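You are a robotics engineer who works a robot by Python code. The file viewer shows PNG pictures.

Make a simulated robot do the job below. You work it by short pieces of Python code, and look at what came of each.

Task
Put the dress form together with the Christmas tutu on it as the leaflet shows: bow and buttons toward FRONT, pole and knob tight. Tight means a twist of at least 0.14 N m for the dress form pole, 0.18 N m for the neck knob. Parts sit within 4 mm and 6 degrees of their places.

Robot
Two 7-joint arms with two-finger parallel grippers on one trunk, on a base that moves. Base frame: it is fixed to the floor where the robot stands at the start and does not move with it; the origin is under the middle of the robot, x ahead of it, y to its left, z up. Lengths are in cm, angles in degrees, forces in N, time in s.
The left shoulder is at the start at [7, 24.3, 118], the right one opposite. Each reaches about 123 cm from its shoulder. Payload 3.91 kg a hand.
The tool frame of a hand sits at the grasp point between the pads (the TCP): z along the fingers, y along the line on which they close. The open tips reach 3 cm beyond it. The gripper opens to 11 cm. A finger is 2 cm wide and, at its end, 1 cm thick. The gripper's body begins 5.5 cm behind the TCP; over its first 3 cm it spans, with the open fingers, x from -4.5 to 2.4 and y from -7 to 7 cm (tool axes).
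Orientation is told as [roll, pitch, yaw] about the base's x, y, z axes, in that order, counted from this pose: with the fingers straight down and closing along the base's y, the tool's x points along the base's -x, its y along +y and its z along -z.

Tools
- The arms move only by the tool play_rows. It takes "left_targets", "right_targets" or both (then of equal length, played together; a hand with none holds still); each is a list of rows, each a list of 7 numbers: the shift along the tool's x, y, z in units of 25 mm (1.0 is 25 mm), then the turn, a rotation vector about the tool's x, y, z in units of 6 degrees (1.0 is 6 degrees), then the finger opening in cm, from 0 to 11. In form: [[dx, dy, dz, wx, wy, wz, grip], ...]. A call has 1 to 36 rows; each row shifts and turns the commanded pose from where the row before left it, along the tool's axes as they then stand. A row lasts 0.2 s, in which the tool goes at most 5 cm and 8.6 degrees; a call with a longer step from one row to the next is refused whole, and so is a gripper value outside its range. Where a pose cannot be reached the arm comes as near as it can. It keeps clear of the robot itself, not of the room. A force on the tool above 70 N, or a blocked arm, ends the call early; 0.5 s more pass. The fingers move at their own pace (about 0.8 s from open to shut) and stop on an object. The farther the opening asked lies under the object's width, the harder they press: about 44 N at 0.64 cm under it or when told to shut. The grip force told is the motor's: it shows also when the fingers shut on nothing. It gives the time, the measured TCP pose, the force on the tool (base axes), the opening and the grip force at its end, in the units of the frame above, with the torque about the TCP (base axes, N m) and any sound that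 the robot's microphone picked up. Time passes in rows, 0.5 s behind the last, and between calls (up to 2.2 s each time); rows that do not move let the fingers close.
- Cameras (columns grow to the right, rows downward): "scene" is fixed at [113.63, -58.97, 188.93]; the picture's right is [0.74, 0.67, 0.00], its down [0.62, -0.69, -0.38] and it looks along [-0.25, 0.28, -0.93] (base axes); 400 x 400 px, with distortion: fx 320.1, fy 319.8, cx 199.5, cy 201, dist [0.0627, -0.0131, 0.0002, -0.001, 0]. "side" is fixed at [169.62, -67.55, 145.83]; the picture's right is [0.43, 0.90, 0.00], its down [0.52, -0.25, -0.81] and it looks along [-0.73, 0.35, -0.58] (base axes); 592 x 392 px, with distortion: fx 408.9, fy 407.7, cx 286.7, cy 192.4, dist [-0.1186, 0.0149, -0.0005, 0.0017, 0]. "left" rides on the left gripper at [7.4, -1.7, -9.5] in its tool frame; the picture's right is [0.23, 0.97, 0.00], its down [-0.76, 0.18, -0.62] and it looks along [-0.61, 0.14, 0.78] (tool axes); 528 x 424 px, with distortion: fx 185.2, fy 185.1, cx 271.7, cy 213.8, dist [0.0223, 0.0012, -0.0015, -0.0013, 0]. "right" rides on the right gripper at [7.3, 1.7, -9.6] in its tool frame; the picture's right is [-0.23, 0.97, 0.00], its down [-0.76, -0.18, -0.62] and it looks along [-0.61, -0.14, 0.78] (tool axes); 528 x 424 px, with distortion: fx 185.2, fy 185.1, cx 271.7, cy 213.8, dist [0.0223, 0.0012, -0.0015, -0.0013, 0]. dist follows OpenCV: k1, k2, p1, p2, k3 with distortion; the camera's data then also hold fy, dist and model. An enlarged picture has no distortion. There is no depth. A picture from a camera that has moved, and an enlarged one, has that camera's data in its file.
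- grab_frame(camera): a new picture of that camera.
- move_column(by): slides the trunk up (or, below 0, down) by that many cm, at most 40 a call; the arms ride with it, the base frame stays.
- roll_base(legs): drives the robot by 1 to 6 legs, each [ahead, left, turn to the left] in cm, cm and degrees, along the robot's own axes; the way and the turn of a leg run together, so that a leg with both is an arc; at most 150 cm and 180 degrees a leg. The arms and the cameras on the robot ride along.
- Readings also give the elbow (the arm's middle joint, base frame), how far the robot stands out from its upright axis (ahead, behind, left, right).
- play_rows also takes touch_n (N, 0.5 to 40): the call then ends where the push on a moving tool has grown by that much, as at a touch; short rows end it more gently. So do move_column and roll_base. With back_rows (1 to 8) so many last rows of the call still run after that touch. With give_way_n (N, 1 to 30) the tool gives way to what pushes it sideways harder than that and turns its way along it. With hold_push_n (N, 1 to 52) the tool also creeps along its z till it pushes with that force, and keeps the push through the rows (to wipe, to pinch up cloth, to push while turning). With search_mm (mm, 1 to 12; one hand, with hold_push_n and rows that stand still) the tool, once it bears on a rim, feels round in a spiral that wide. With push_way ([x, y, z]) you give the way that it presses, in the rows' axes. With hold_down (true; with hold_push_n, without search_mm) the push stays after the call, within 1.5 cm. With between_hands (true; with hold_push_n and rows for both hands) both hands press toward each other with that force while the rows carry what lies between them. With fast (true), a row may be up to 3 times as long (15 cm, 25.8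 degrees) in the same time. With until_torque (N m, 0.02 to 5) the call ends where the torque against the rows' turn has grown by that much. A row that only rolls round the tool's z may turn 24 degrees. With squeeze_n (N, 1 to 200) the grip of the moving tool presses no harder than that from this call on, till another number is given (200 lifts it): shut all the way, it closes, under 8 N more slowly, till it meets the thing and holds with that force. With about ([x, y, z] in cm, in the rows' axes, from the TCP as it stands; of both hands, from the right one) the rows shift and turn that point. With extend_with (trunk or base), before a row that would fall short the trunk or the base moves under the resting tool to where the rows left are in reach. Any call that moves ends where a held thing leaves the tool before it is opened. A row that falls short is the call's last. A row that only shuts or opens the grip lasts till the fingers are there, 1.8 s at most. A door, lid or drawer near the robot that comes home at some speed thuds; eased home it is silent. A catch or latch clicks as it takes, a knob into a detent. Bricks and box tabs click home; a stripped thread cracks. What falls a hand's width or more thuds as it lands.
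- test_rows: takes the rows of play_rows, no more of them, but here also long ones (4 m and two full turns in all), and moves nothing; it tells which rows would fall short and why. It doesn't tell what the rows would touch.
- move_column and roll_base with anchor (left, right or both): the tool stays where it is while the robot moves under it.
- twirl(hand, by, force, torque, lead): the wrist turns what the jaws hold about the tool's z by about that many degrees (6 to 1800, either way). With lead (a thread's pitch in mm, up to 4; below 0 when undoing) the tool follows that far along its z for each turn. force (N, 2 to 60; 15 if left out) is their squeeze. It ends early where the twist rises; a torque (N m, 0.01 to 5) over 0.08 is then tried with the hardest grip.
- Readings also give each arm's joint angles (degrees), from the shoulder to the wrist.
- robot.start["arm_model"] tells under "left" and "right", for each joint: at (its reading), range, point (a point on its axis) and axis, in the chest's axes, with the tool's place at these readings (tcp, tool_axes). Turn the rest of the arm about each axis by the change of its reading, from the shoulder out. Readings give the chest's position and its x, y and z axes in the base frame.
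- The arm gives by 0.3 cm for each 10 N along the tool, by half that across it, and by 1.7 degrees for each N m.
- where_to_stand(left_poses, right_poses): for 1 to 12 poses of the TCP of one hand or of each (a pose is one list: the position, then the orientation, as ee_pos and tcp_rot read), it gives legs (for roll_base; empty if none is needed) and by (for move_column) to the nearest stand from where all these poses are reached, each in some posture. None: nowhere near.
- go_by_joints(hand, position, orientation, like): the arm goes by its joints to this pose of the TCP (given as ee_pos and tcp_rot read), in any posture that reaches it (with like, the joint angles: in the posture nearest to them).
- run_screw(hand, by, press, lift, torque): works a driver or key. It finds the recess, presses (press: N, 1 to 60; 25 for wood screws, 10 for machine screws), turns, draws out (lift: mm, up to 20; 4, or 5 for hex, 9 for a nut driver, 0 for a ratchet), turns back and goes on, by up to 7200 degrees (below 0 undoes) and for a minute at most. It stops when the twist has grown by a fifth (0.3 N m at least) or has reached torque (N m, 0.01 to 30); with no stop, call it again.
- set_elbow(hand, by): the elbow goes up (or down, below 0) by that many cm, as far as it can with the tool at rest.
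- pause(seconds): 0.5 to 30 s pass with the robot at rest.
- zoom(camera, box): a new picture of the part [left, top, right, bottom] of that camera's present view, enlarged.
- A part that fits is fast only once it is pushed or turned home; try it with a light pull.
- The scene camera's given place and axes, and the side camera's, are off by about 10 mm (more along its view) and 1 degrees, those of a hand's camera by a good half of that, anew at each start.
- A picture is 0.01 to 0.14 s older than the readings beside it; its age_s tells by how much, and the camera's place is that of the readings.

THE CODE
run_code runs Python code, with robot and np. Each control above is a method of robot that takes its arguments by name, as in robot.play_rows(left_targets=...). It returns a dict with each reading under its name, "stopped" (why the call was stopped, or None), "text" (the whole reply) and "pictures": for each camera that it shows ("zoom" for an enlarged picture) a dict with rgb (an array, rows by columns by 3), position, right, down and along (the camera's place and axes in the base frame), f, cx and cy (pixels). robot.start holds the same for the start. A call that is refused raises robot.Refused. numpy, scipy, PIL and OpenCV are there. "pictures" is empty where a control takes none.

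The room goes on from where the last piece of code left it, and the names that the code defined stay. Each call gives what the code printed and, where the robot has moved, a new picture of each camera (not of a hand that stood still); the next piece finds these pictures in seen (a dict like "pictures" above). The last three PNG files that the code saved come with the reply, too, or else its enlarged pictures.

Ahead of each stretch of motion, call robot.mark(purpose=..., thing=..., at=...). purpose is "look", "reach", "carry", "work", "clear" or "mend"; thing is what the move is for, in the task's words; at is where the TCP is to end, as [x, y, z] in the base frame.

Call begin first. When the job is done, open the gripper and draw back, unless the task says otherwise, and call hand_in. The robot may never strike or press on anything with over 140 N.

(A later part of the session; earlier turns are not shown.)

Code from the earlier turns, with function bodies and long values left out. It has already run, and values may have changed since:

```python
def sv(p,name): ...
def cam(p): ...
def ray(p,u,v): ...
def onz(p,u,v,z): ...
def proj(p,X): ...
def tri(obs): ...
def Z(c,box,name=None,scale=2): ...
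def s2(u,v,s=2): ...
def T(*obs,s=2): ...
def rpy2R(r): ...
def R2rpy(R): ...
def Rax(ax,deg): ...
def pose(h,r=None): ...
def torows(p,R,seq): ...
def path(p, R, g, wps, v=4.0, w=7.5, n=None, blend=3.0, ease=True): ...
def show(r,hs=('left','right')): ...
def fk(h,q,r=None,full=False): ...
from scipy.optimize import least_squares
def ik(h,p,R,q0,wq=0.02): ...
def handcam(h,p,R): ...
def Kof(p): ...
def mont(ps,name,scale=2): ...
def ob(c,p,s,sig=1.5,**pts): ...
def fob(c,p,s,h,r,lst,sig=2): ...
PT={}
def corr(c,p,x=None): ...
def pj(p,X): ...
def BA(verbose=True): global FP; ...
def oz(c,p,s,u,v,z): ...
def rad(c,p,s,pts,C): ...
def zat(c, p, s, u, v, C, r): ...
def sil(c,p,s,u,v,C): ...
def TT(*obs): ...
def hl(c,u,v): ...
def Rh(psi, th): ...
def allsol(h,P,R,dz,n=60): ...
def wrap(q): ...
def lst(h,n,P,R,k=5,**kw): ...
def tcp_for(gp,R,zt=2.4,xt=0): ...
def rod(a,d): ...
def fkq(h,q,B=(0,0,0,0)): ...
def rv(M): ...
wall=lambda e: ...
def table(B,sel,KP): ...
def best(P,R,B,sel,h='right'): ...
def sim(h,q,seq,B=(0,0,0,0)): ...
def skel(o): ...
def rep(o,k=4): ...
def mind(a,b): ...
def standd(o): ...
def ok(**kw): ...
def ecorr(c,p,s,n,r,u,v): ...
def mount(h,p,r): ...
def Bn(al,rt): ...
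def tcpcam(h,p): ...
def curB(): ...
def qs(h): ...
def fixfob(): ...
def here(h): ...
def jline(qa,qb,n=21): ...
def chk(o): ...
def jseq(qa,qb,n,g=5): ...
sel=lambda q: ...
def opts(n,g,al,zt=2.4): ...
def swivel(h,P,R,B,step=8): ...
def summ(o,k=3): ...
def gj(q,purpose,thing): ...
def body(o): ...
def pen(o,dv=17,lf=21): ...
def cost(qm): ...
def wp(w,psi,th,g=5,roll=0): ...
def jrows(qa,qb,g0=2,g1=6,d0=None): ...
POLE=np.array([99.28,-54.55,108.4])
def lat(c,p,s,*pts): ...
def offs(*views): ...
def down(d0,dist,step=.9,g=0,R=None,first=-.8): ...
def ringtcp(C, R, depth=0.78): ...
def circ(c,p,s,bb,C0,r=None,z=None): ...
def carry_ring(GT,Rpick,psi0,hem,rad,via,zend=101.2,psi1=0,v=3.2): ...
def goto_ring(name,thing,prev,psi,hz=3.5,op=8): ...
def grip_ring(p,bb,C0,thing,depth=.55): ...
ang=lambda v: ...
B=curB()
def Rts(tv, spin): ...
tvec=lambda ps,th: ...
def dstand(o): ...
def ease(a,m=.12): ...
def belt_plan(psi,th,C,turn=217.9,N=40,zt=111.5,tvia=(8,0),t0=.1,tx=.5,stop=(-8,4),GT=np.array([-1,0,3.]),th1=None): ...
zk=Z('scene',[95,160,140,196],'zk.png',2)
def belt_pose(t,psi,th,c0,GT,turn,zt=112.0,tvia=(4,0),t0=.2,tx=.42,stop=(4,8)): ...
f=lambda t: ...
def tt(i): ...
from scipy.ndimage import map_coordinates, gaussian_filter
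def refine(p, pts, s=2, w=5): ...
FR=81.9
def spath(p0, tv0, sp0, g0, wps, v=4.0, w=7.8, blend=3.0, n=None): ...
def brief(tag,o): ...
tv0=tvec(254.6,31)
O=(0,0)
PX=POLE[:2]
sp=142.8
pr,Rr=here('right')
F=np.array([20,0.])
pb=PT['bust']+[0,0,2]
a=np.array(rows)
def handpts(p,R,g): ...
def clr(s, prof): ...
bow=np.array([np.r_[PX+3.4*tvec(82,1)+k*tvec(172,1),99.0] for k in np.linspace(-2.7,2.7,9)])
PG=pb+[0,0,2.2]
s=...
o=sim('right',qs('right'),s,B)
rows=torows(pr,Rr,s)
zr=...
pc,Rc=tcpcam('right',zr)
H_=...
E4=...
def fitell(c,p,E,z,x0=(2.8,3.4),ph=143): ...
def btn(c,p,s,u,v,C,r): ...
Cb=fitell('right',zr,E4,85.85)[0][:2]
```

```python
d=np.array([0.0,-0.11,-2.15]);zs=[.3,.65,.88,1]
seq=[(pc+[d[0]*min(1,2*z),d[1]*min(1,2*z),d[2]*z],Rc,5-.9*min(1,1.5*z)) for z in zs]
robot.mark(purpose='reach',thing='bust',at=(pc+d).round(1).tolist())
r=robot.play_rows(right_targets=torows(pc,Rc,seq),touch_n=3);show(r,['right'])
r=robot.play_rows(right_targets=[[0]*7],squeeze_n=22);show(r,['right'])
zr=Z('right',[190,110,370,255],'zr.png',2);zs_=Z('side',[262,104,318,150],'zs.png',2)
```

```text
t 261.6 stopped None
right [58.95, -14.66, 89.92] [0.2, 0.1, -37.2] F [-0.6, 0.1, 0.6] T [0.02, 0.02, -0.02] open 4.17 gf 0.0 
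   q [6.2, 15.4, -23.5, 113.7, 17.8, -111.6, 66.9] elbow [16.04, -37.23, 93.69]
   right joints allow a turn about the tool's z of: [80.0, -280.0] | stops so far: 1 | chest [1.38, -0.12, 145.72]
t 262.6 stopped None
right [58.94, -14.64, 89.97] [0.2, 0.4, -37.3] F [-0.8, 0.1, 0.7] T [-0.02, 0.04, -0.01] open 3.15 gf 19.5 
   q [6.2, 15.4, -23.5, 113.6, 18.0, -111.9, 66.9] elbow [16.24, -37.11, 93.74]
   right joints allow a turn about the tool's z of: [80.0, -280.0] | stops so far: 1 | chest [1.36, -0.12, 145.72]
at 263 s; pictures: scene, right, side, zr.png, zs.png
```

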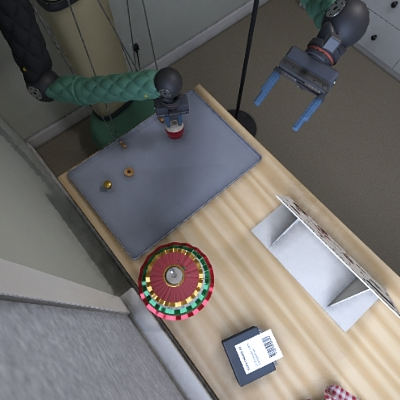

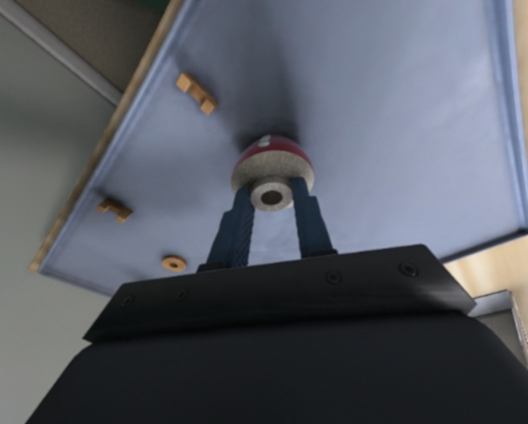

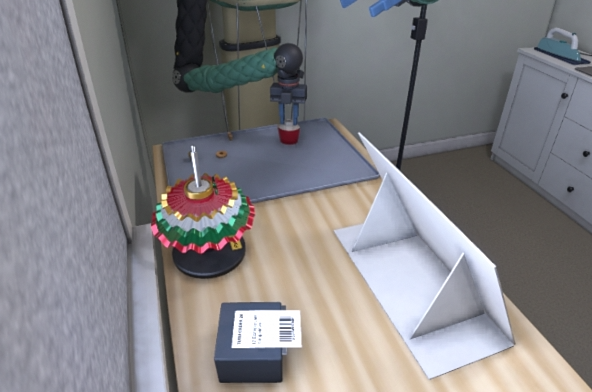

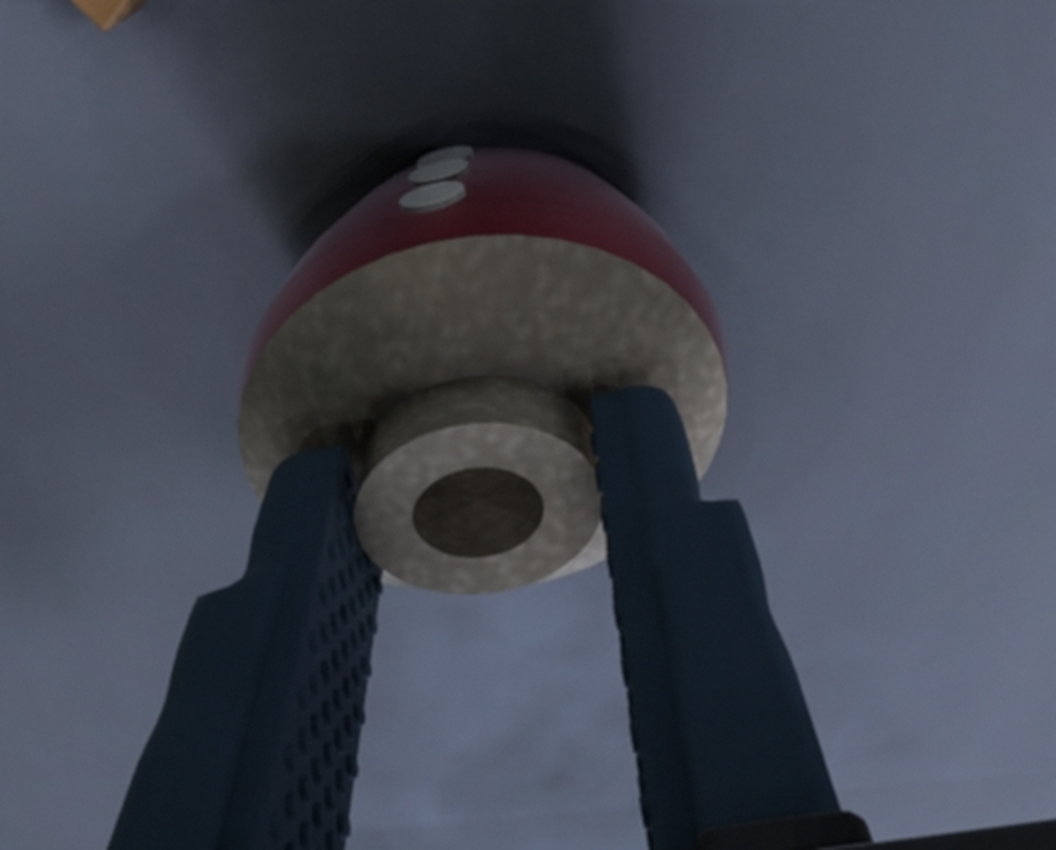

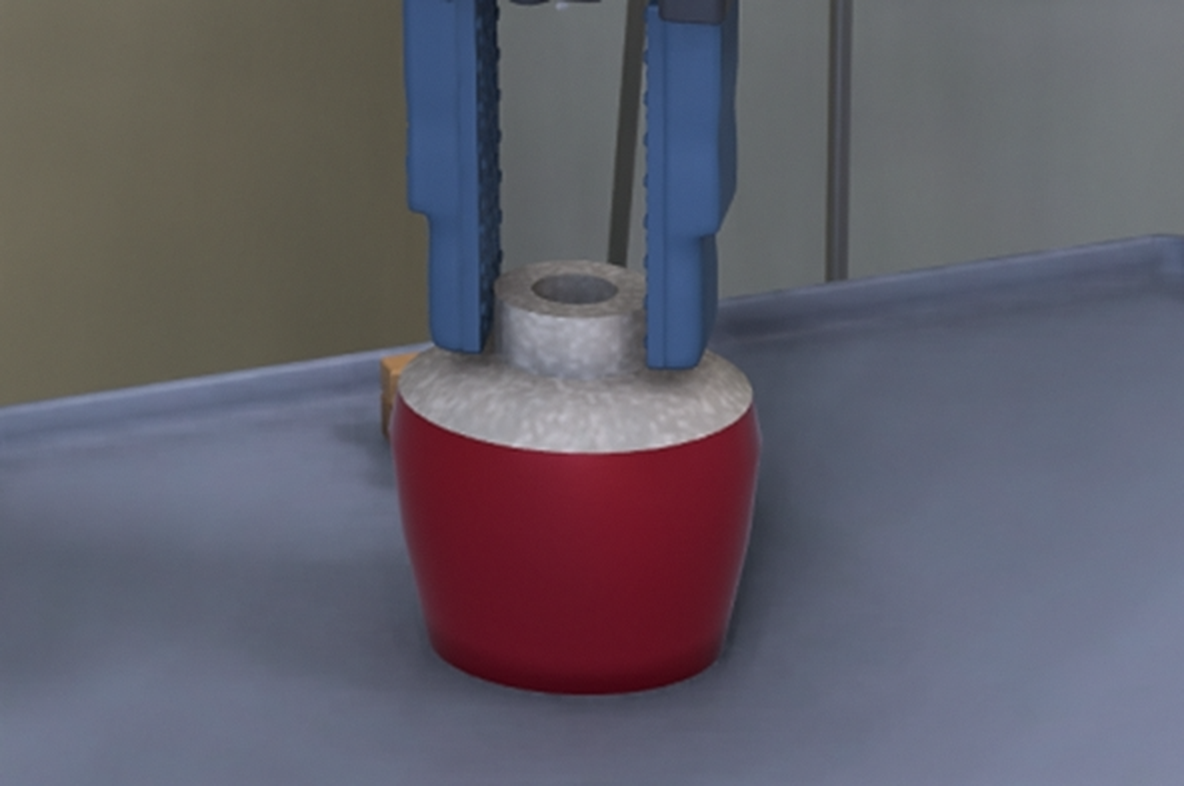

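```python
pc,Rc=tcpcam('right',zr)
H_=refine(zr,[(480,467),(445,474),(420,493),(413,517),(425,541),(455,555),(490,554),(523,539),(543,513),(537,488),(513,472),(488,467)],w=1.5)
for z in(87.9,88.0,88.1):print(z,fitell('right',zr,H_,z,(.7,.8)))
x=fitell('right',zr,H_,88.0,(.7,.8))[0];GTu=Rc.T@(np.r_[x[:2],88.0]-pc);print(pc,GTu)
pr,Rr=here('right');axU=Rr.T@[0,0,-1];GB=GTu+7.7*axU   # bottom of the bore in the tool frame
Rend=Rax([0,0,1],FR-142.8)@Rr;Pend=np.r_[PX,109.35]-Rend@GB;print(Pend,R2rpy(Rend))
F2=np.array([14,0.])
s=spath(pr,O,142.7,0,[(pr+[.3,-.3,2.5],F2*.25,142.7,0),(np.r_[78,-33,108],F2*1.35,112,0),(np.r_[92,-47.5,119.3],F2*.8,88,0),(Pend+[-1,1,.6],F2*.1,82,0),(Pend,O,81.8,0)],v=3.8,blend=2.5)
s=s[:-1]+[(Pend,Rend,0)]
o=sim('right',qs('right'),s,B);brief('bust',o);rows=torows(pr,Rr,s)
print([(round(float(np.linalg.norm((p+R@GB)[:2]-PX)),1),round(float((p+R@GB)[2]),1)) for p,R,g in s])
if ok(right_targets=rows):
    robot.mark(purpose='carry',thing='bust',at=(Pend-[0,0,10.35]).round(1).tolist())
    r=robot.play_rows(right_targets=rows);show(r,['right'])
    zs_=Z('side',[160,105,230,175],'zs.png',2);zl=Z('left',[235,75,305,145],'zl.png',2);zr=Z('right',[190,110,370,255],'zr.png',2)
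```

```text
87.9 (array([ 58.94, -14.57,   0.68,   0.85, 143.04]), 0.006)
88.0 (array([ 58.9 , -14.52,   0.67,   0.85, 143.04]), 0.006)
88.1 (array([ 58.86, -14.47,   0.67,   0.84, 143.04]), 0.006)
[ 59.02128502 -14.59820557  90.02570466] [ 0.12942377 -0.01463225  2.02665757]
[ 99.26700337 -54.69317965 119.07574337] [  0.2   0.4 -98.2]
bust n 20 wall 15.8 q2 16.0 22.0 q6 -115.0 left 30 end [  59.   22.   -3.   53.   16. -112.   87.] [ 53. -44. 122.] err 0.0
[(56.5, 81.2), (54.8, 83.3), (51.5, 85.3), (48.1, 87.2), (44.8, 89.1), (41.4, 91.1), (38.0, 93.0), (34.7, 95.0), (31.3, 97.0), (28.0, 98.9), (24.9, 100.7), (21.8, 102.4), (18.8, 104.2), (15.7, 105.9), (12.6, 107.7), (9.5, 109.2), (6.3, 109.8), (3.1, 109.9), (0.7, 109.7), (0.0, 109.3)]
t 267.0 stopped None
right [99.18, -54.48, 119.33] [0.6, 0.0, -98.1] F [0.2, 0.2, -0.8] T [-0.01, -0.03, 0.0] open 3.15 gf 19.6 
   q [57.9, 20.4, 0.5, 56.0, 11.4, -113.8, 85.4] elbow [52.02, -42.94, 122.42]
   right joints allow a turn about the tool's z of: [100.0, -270.0] | stops so far: 1 | chest [1.79, -0.29, 145.67]
at 267 s; pictures: scene, right, side, zs.png, zl.png, zr.png
```

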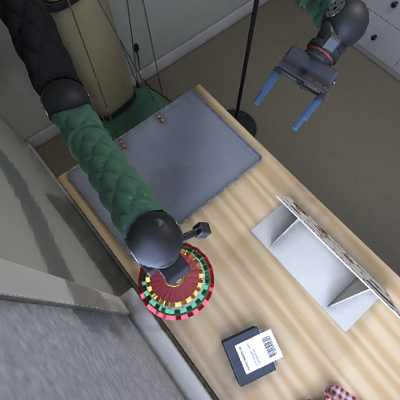

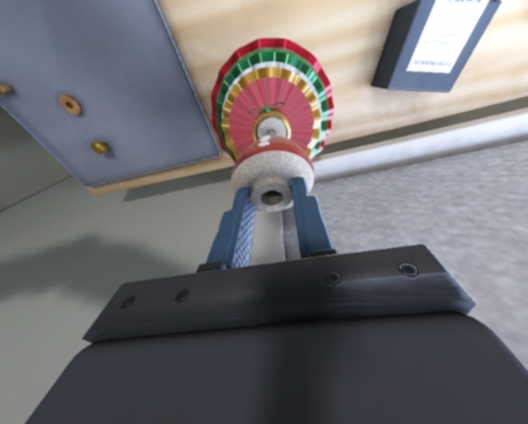

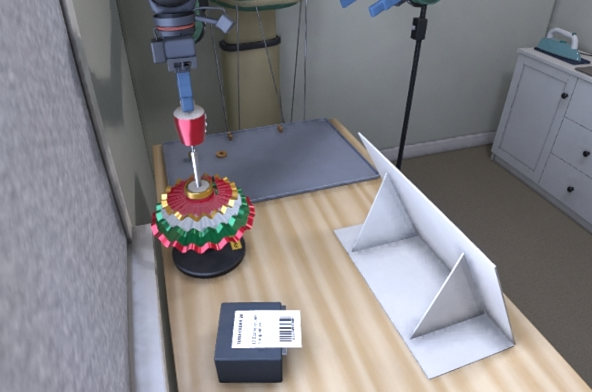

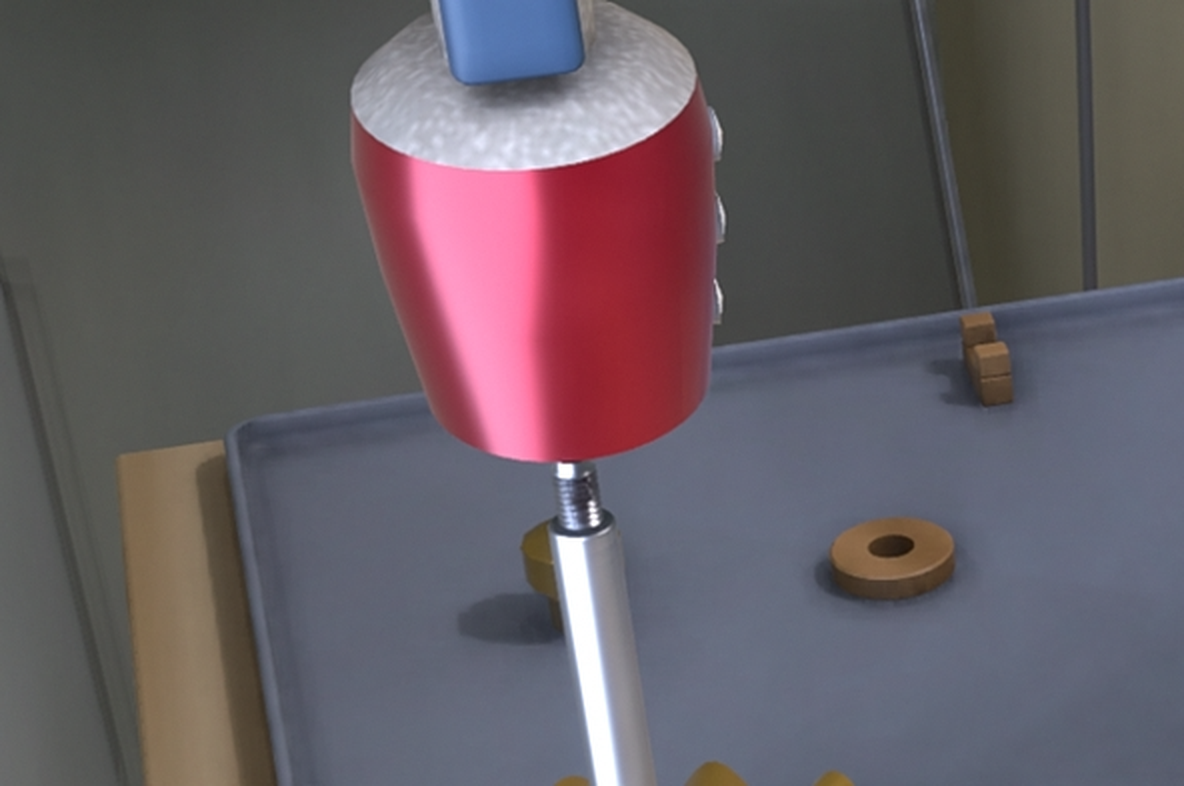

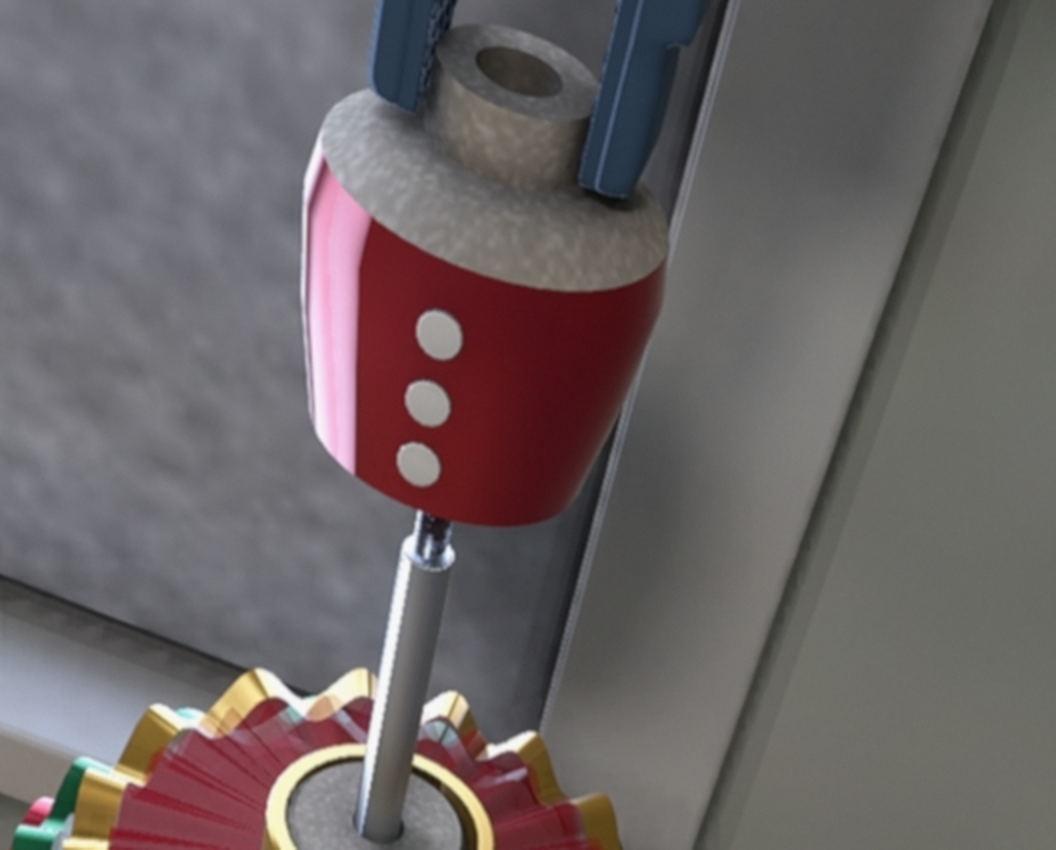

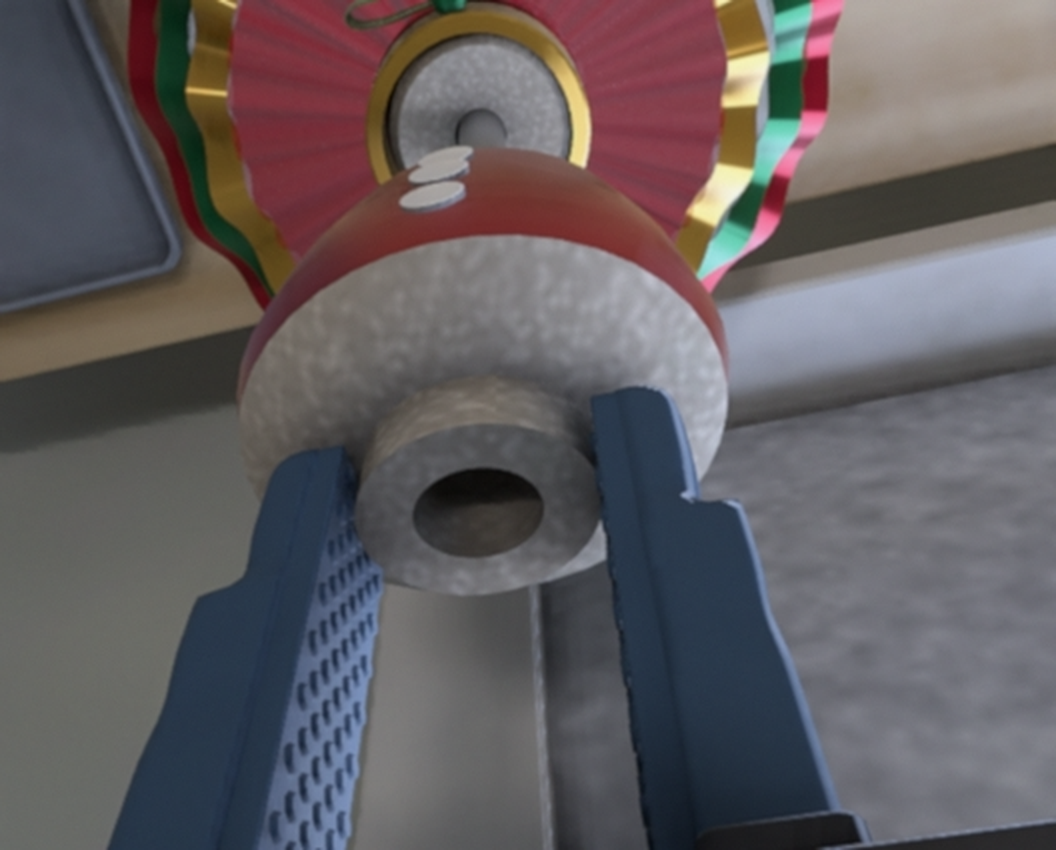

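```python
def snap(p,u,v,s=2,w=4):
    # move a point sideways to the strongest edge
    im=np.asarray(p['rgb']).astype(float);x,y=(u+.5)/s-.5,(v+.5)/s-.5;t=np.arange(-w,w+.01,.1)
    val=np.stack([map_coordinates(im[...,k],[y+0*t,x+t],order=1) for k in range(3)],1);g=np.linalg.norm(val[14:]-val[:-14],axis=1);return ((x+t[7:-7][g.argmax()])+.5)*s-.5,v
def pr2(p,a,b): return [snap(p,*a),snap(p,*b)]
def ext(c,p,pts,sg):
    # lateral coordinate of the silhouette at a few points
    return [round(float(lat(c,p,2,snap(p,*x))[0]),2) for x in pts]
print('side pole',ext('side',zs_,[(556,560),(623,560),(574,670),(639,670),(592,770),(654,770),(556,485),(599,485)],1))
print('side bottom',ext('side',zs_,[(428,400),(710,378),(352,97),(697,73)],1),lat('side',zs_,2,(500,400))[1])
print('left pole',ext('left',zl,[(398,570),(450,580),(382,660),(435,670),(366,760),(413,770)],1))
print('left bottom',ext('left',zl,[(313,422),(573,497),(322,130),(668,250)],1),lat('left',zl,2,(500,400))[1])
```

```text
side pole [0.44, -0.67, 0.44, -0.62, 0.45, -0.64, 0.23, -0.43]
side bottom [2.19, -2.53, 2.53, -3.06] [-0.18147674 -0.98339524]
left pole [0.47, -0.69, 0.47, -0.72, 0.46, -0.93]
left bottom [2.76, -2.95, 3.37, -3.65] [0.99919759 0.04005206]
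at 267 s; pictures: none, as the robot has not moved
```

```python
pr,Rr=pose('right');b0=pr+Rr@GB;Rn=Rax([1,0,0],.8)@Rr
zs=[-.3,-.7]+list(np.arange(-1.2,-11.1,-.55))
seq=[(b0+[-.02,-.07,z]-Rn@GB,Rn,0) for z in zs];rows=torows(pr,Rr,seq);print(len(rows))
r=robot.play_rows(right_targets=rows,touch_n=3.5,give_way_n=3);show(r,['right'])
zs_=Z('side',[150,125,250,215],'zs.png',2);zl=Z('left',[215,95,305,185],'zl.png',2);zr=Z('right',[190,110,370,255],'zr.png',2)
```

```text
20
t 271.7 stopped stopped in row 20 (right hand): the force on the tool changed by as much as was asked; the commanded pose now lies on the row's line, as far along as the tool got
right [99.13, -54.74, 109.56] [0.2, 0.7, -98.1] F [-0.7, 0.5, -0.1] T [-0.02, -0.03, 0.0] open 3.15 gf 19.1 
   q [53.9, 19.5, 1.6, 51.8, 11.3, -106.4, 84.6] elbow [50.37, -42.51, 118.74]
   right joints allow a turn about the tool's z of: [100.0, -270.0] | stops so far: 1 | stopped in row 20 (right hand): the force on the tool changed by as much as was asked; the commanded pose now lies on the row's line, as far along as the tool got | chest [1.82, -0.29, 145.66]
at 272 s; pictures: scene, right, side, zs.png, zl.png, zr.png
```

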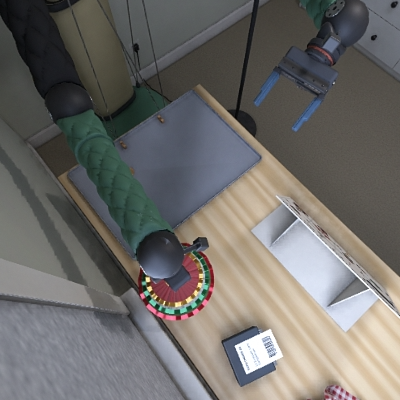

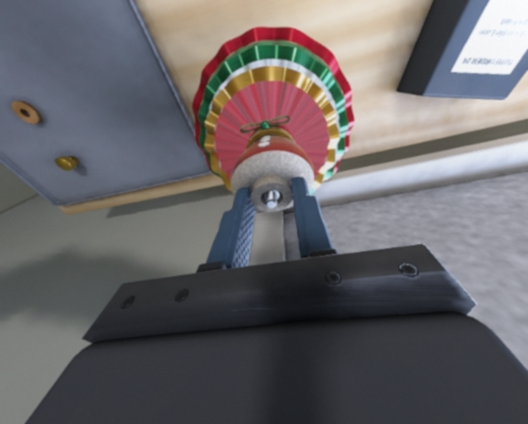

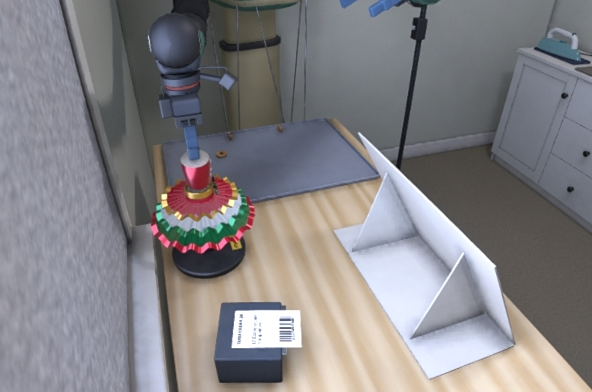

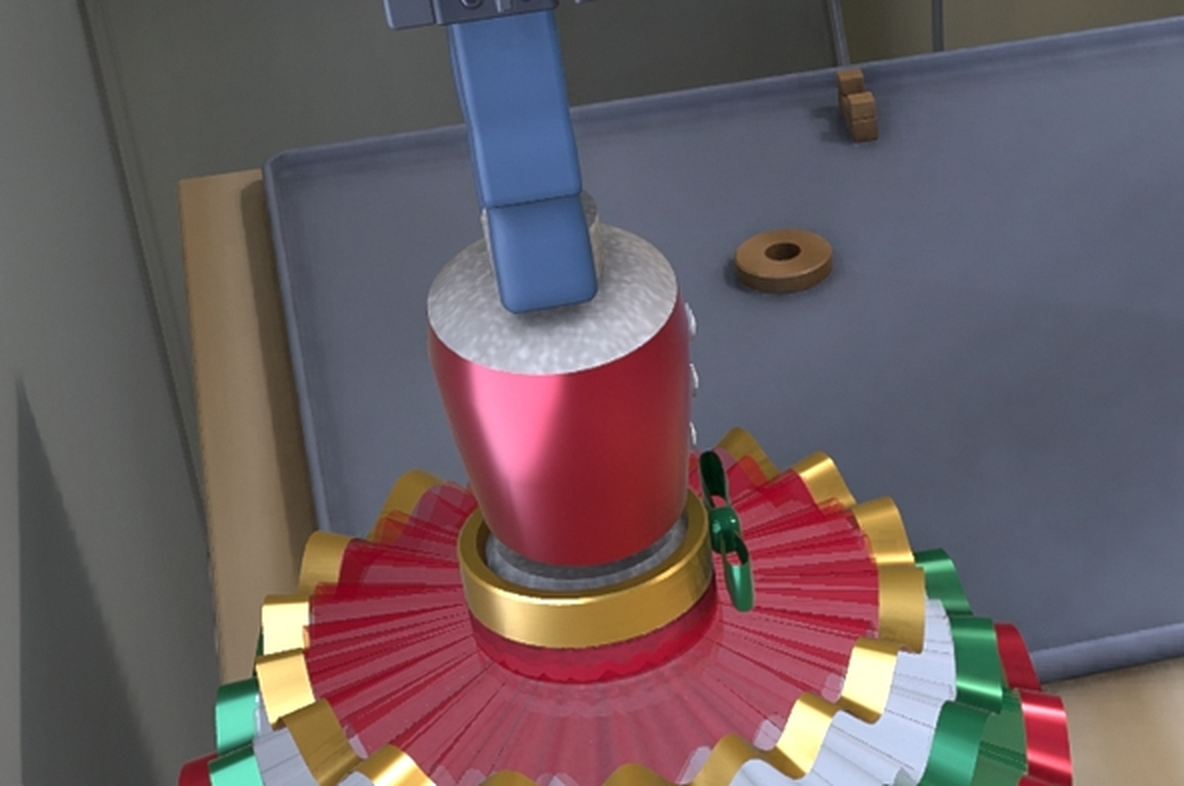

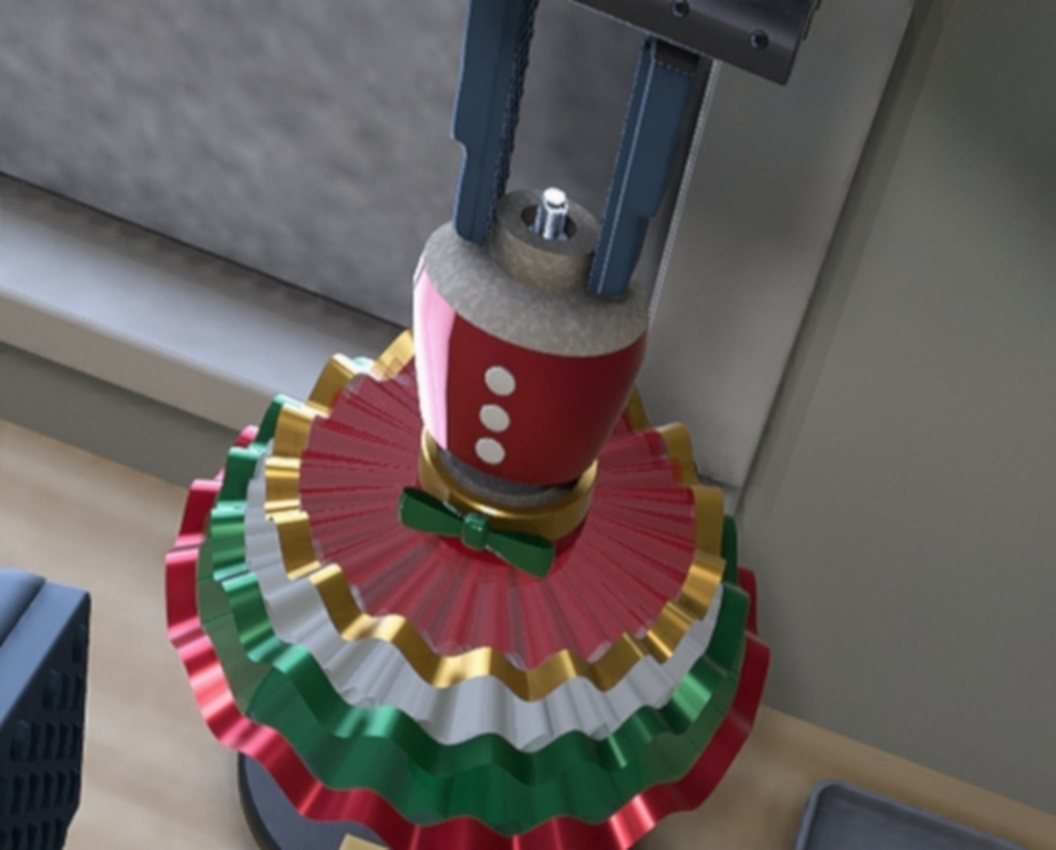

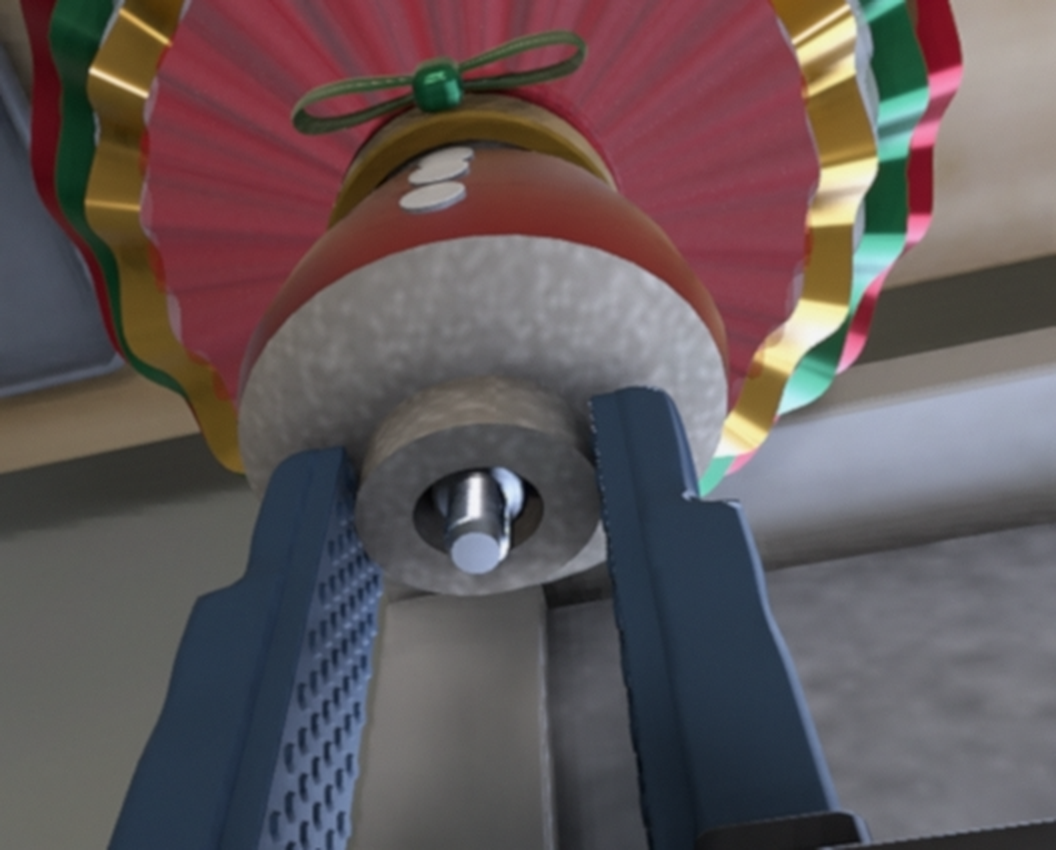

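```python
print(r['text'][-600:])
print('bust bottom',zat('side',zs_,2,590,567,POLE,2.85),'belt top',zat('side',zs_,2,595,604,POLE,2.96),'belt bottom',zat('side',zs_,2,600,646,POLE,2.96))
print('left: bust bottom',zat('left',zl,2,505,481,POLE,2.3),'belt top',zat('left',zl,2,503,512,POLE,2.96))
z1=Z('side',[178,176,222,206],'z1.png',2);z2=Z('left',[245,132,272,154],'z2.png',2)
```

```text
: 19.1
right_joint angles: [53.9, 19.5, 1.6, 51.8, 11.3, -106.4, 84.6]
right_elbow: [50.37, -42.51, 118.74]
right joints allow a turn about the tool's z of: [100.0, -270.0]
trunk travel left (down, up): [-90.2, 3.8]
robot x, y, heading: [0.33, -0.3, 0.2]
stands out: [105.1, 27.0, 43.5, 60.4]
chest position: [1.82, -0.29, 145.66]
chest axes: [[0.9999, 0.0001, -0.0126], [-0.0001, 1.0, 0.0022], [0.0126, -0.0022, 0.9999]]
stops so far: 1
stopped in row 20 (right hand): the force on the tool changed by as much as was asked; the commanded pose now lies on the row's line, as far along as the tool got
bust bottom 99.77 belt top 98.8 belt bottom 97.6
left: bust bottom 99.59 belt top 98.91
at 272 s; pictures: z1.png, z2.png
```

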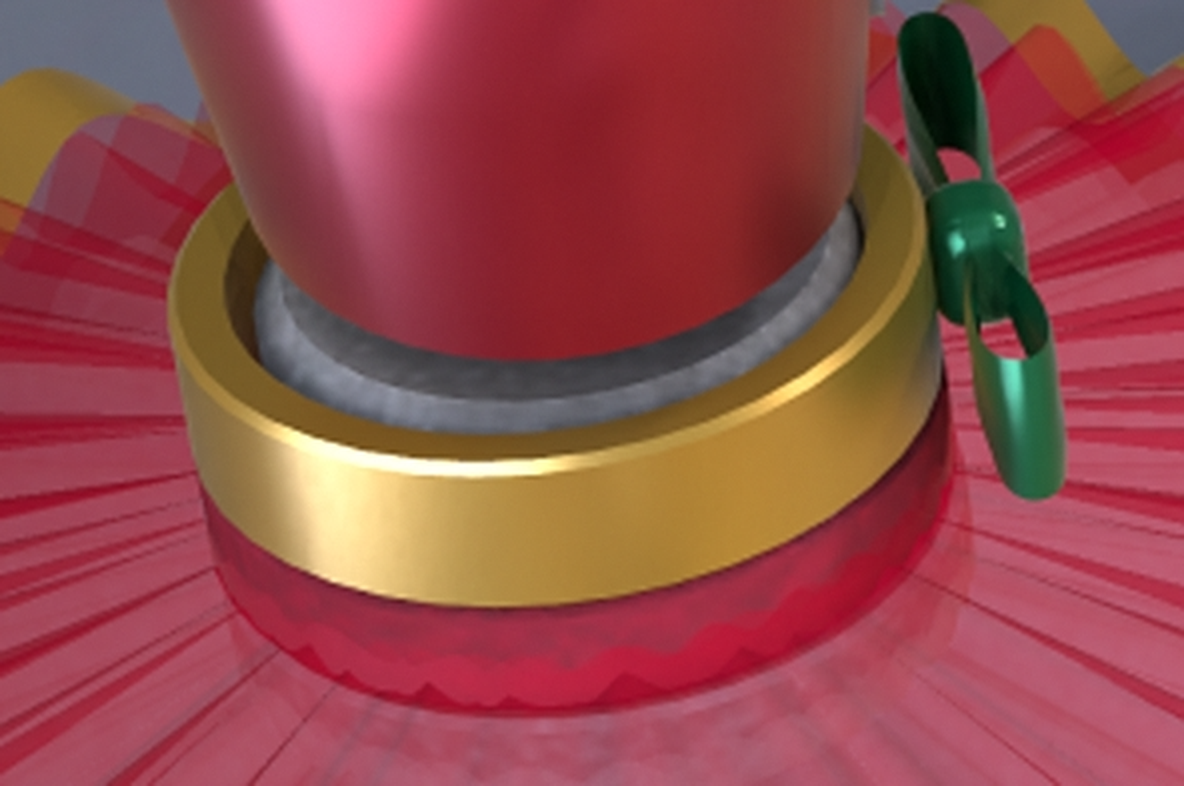

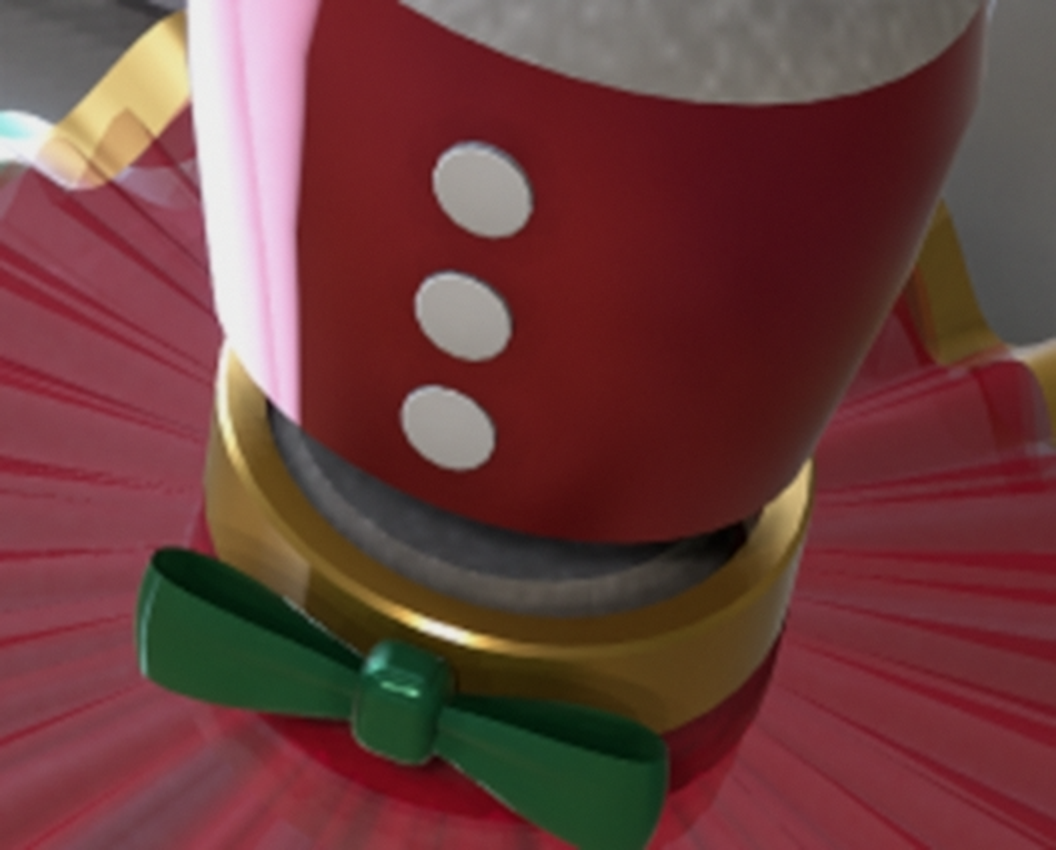

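```python
r=robot.play_rows(right_targets=down([0,0],1.3,step=.22,first=-.2),touch_n=5);show(r,['right'])
z1=Z('side',[178,176,222,206],'z1.png',2);zr=Z('right',[190,110,370,255],'zr.png',2);zl=Z('left',[215,95,305,185],'zl.png',2)
```

```text
t 273.9 stopped stopped in row 6 (right hand): the force on the tool changed by as much as was asked; the commanded pose now lies on the row's line, as far along as the tool got
right [99.17, -54.74, 108.64] [0.3, 0.7, -98.1] F [-0.1, 0.9, 1.4] T [0.0, -0.06, -0.02] open 3.15 gf 19.2 
   q [53.5, 19.5, 1.8, 51.4, 11.3, -105.6, 84.5] elbow [50.26, -42.42, 118.6]
   right joints allow a turn about the tool's z of: [100.0, -270.0] | stops so far: 1 | stopped in row 6 (right hand): the force on the tool changed by as much as was asked; the commanded pose now lies on the row's line, as far along as the tool got | chest [1.79, -0.28, 145.66]
at 274 s; pictures: scene, right, side, z1.png, zr.png, zl.png
```

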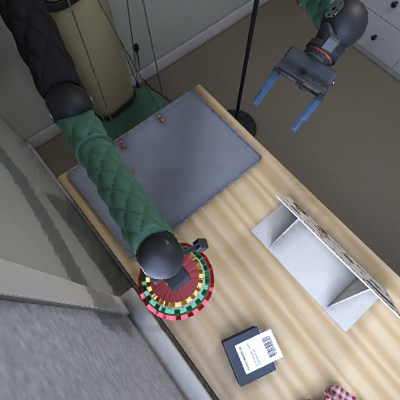

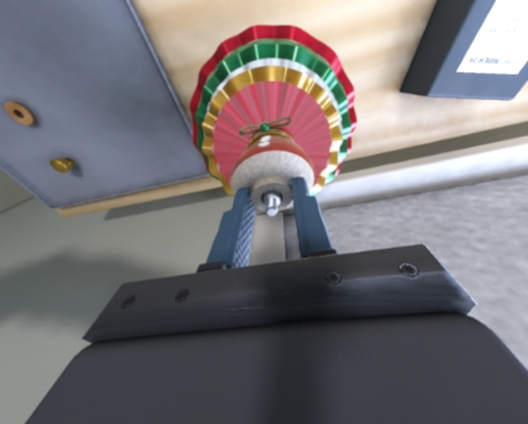

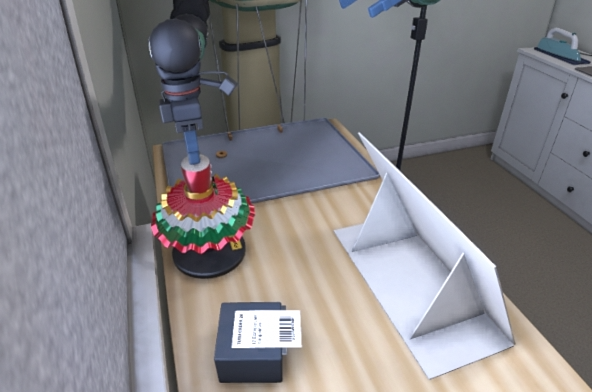

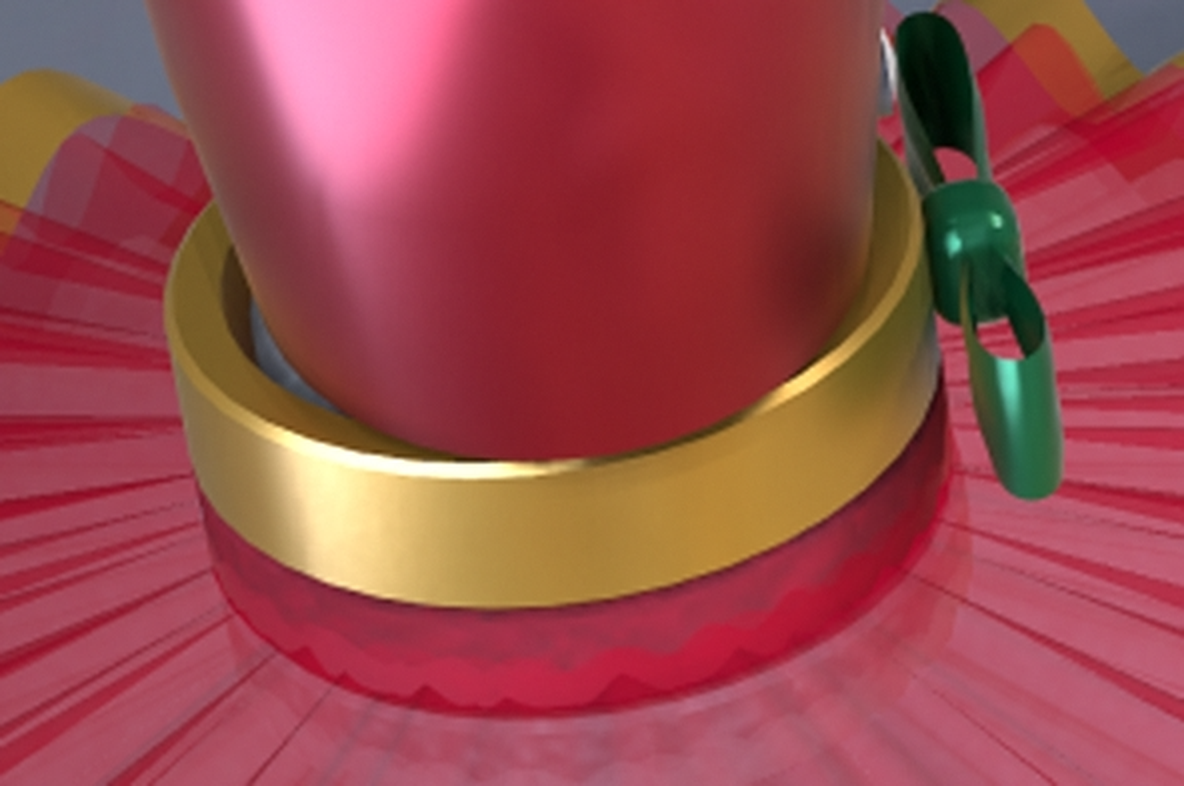

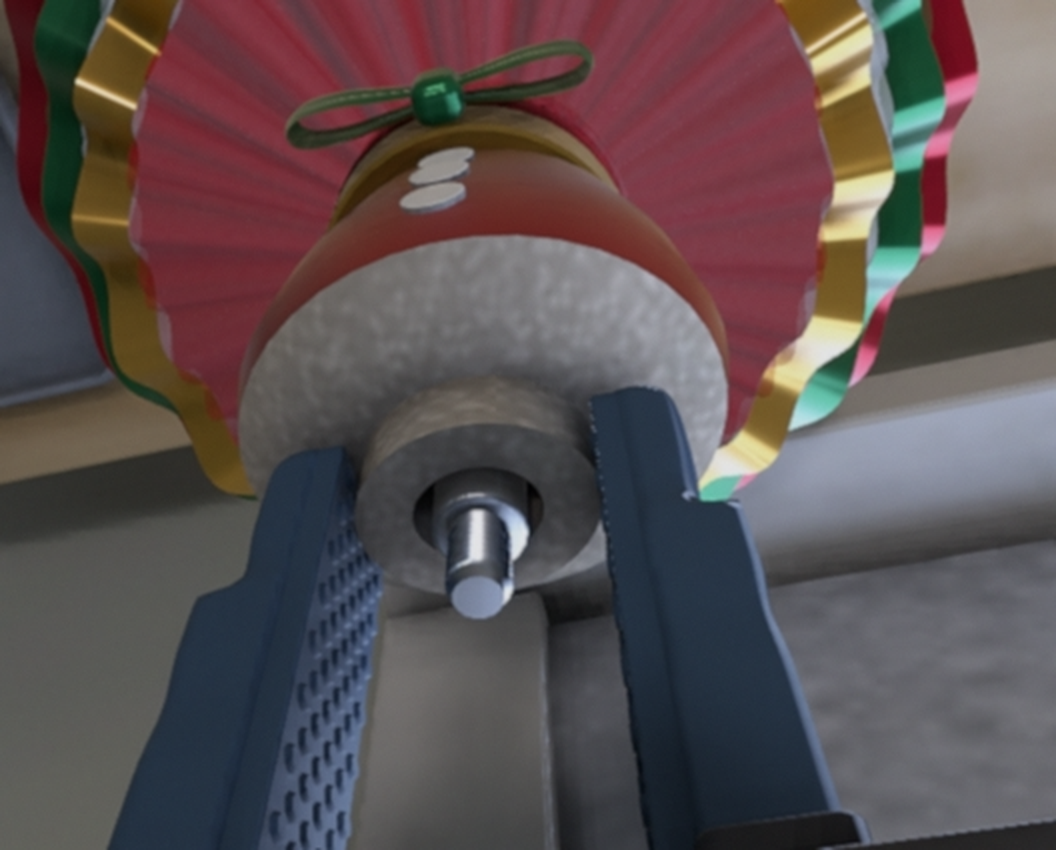

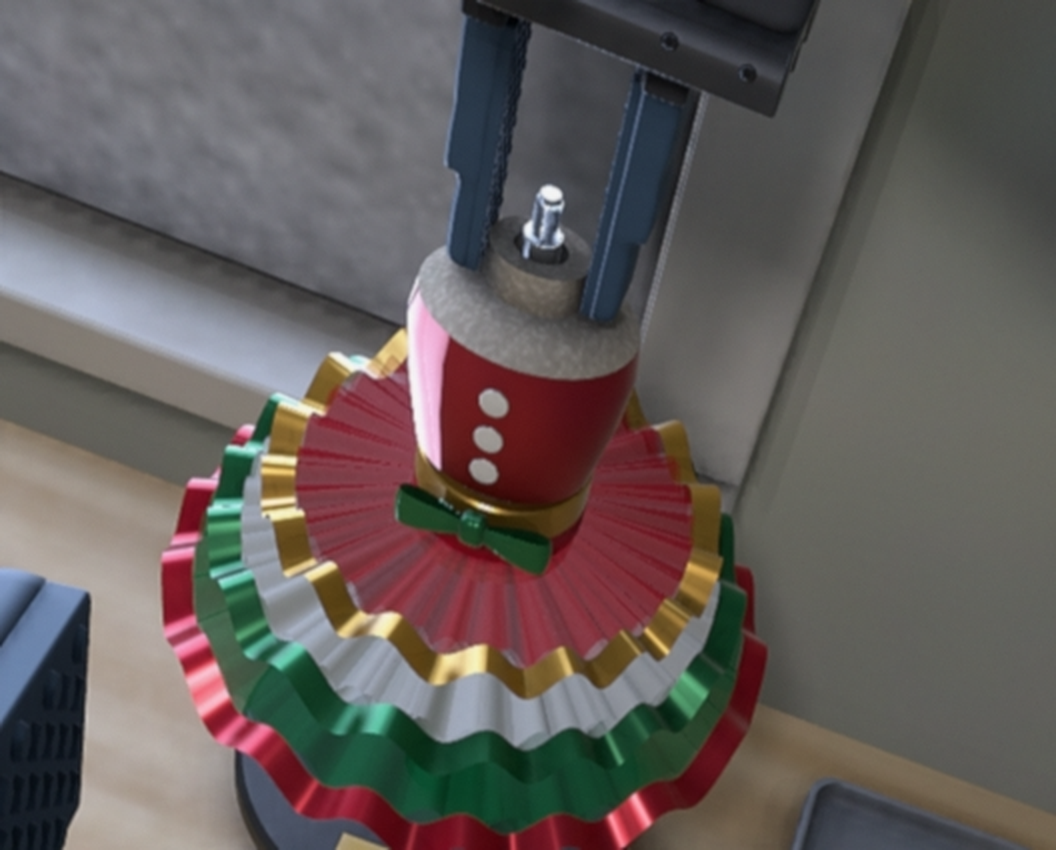

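```python
print('btn',[btn('left',zl,2,u,v,POLE+[-.1,.0,0],r_) for (u,v),r_ in(((493,403),2.95),((487,438),2.7))], 'knot',btn('left',zl,2,470,527,POLE+[-.1,0,0],3.6))
w0,e=circ('scene',zk,2,[515,210,688,366],PT['washer'],z=81.17);print(w0,e)
pr,Rr=here('right');pw=np.array([57.82,-38.08,83.5]);PG=pw+[0,0,2.5];spw=66
s=spath(pr,O,81.9,4.4,[(pr+[0,0,4.6],O,81.9,4.5),(np.r_[89,-50.5,111],F2,78,5),(PG+[2.5,-.8,3],F2*.3,spw+1,5.2),(PG,O,spw,5.2)],blend=1.8)
o=sim('right',qs('right'),s,B);brief('to washer',o);rows=torows(pr,Rr,s)
print(clr(s,[(.45,90,108.4),(1.6,90,106.7),(3.6,90,105),(9,90,97)]))
if ok(right_targets=rows):
    robot.mark(purpose='clear',thing='bust',at=(pr+[0,0,4.6]).round(1).tolist())
    robot.play_rows(right_targets=[[0,0,0,0,0,0,4.4]])
    robot.mark(purpose='reach',thing='neck cap washer',at=PG.round(1).tolist())
    r=robot.play_rows(right_targets=rows);show(r,['right'])
    zr=Z('right',[190,110,370,255],'zr.png',2);zs_=Z('side',[165,135,235,205],'zs.png',2)
```

```text
btn [(80.0, 103.27), (78.9, 101.66)] knot (81.8, 98.74)
[ 57.864 -38.098   1.781] 0.1
to washer n 17 wall 15.8 q2 6.0 20.0 q6 -111.0 left 38 end [  -1.    6.   11.  110.    7. -109.  105.] [ 10. -30.  92.] err 0.0
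[ 0.7  1.9  1.4  2.5  4.6  6.1  8.4  8.6 10.4 13.2 16.1 18.2 20.7 23.5
 26.4 28.  28.6]
t 279.8 stopped None
right [57.96, -38.07, 86.01] [0.0, 0.1, -114.0] F [0.2, 0.5, 0.6] T [0.0, -0.02, -0.01] open 5.2 gf 0.1 
   q [-1.2, 5.4, 11.0, 110.5, 6.1, -109.7, 105.3] elbow [9.47, -30.29, 91.89]
   right joints allow a turn about the tool's z of: [50.0, -330.0] | stops so far: 1 | chest [1.21, -0.11, 145.65]
at 280 s; pictures: scene, right, side, zr.png, zs.png
```

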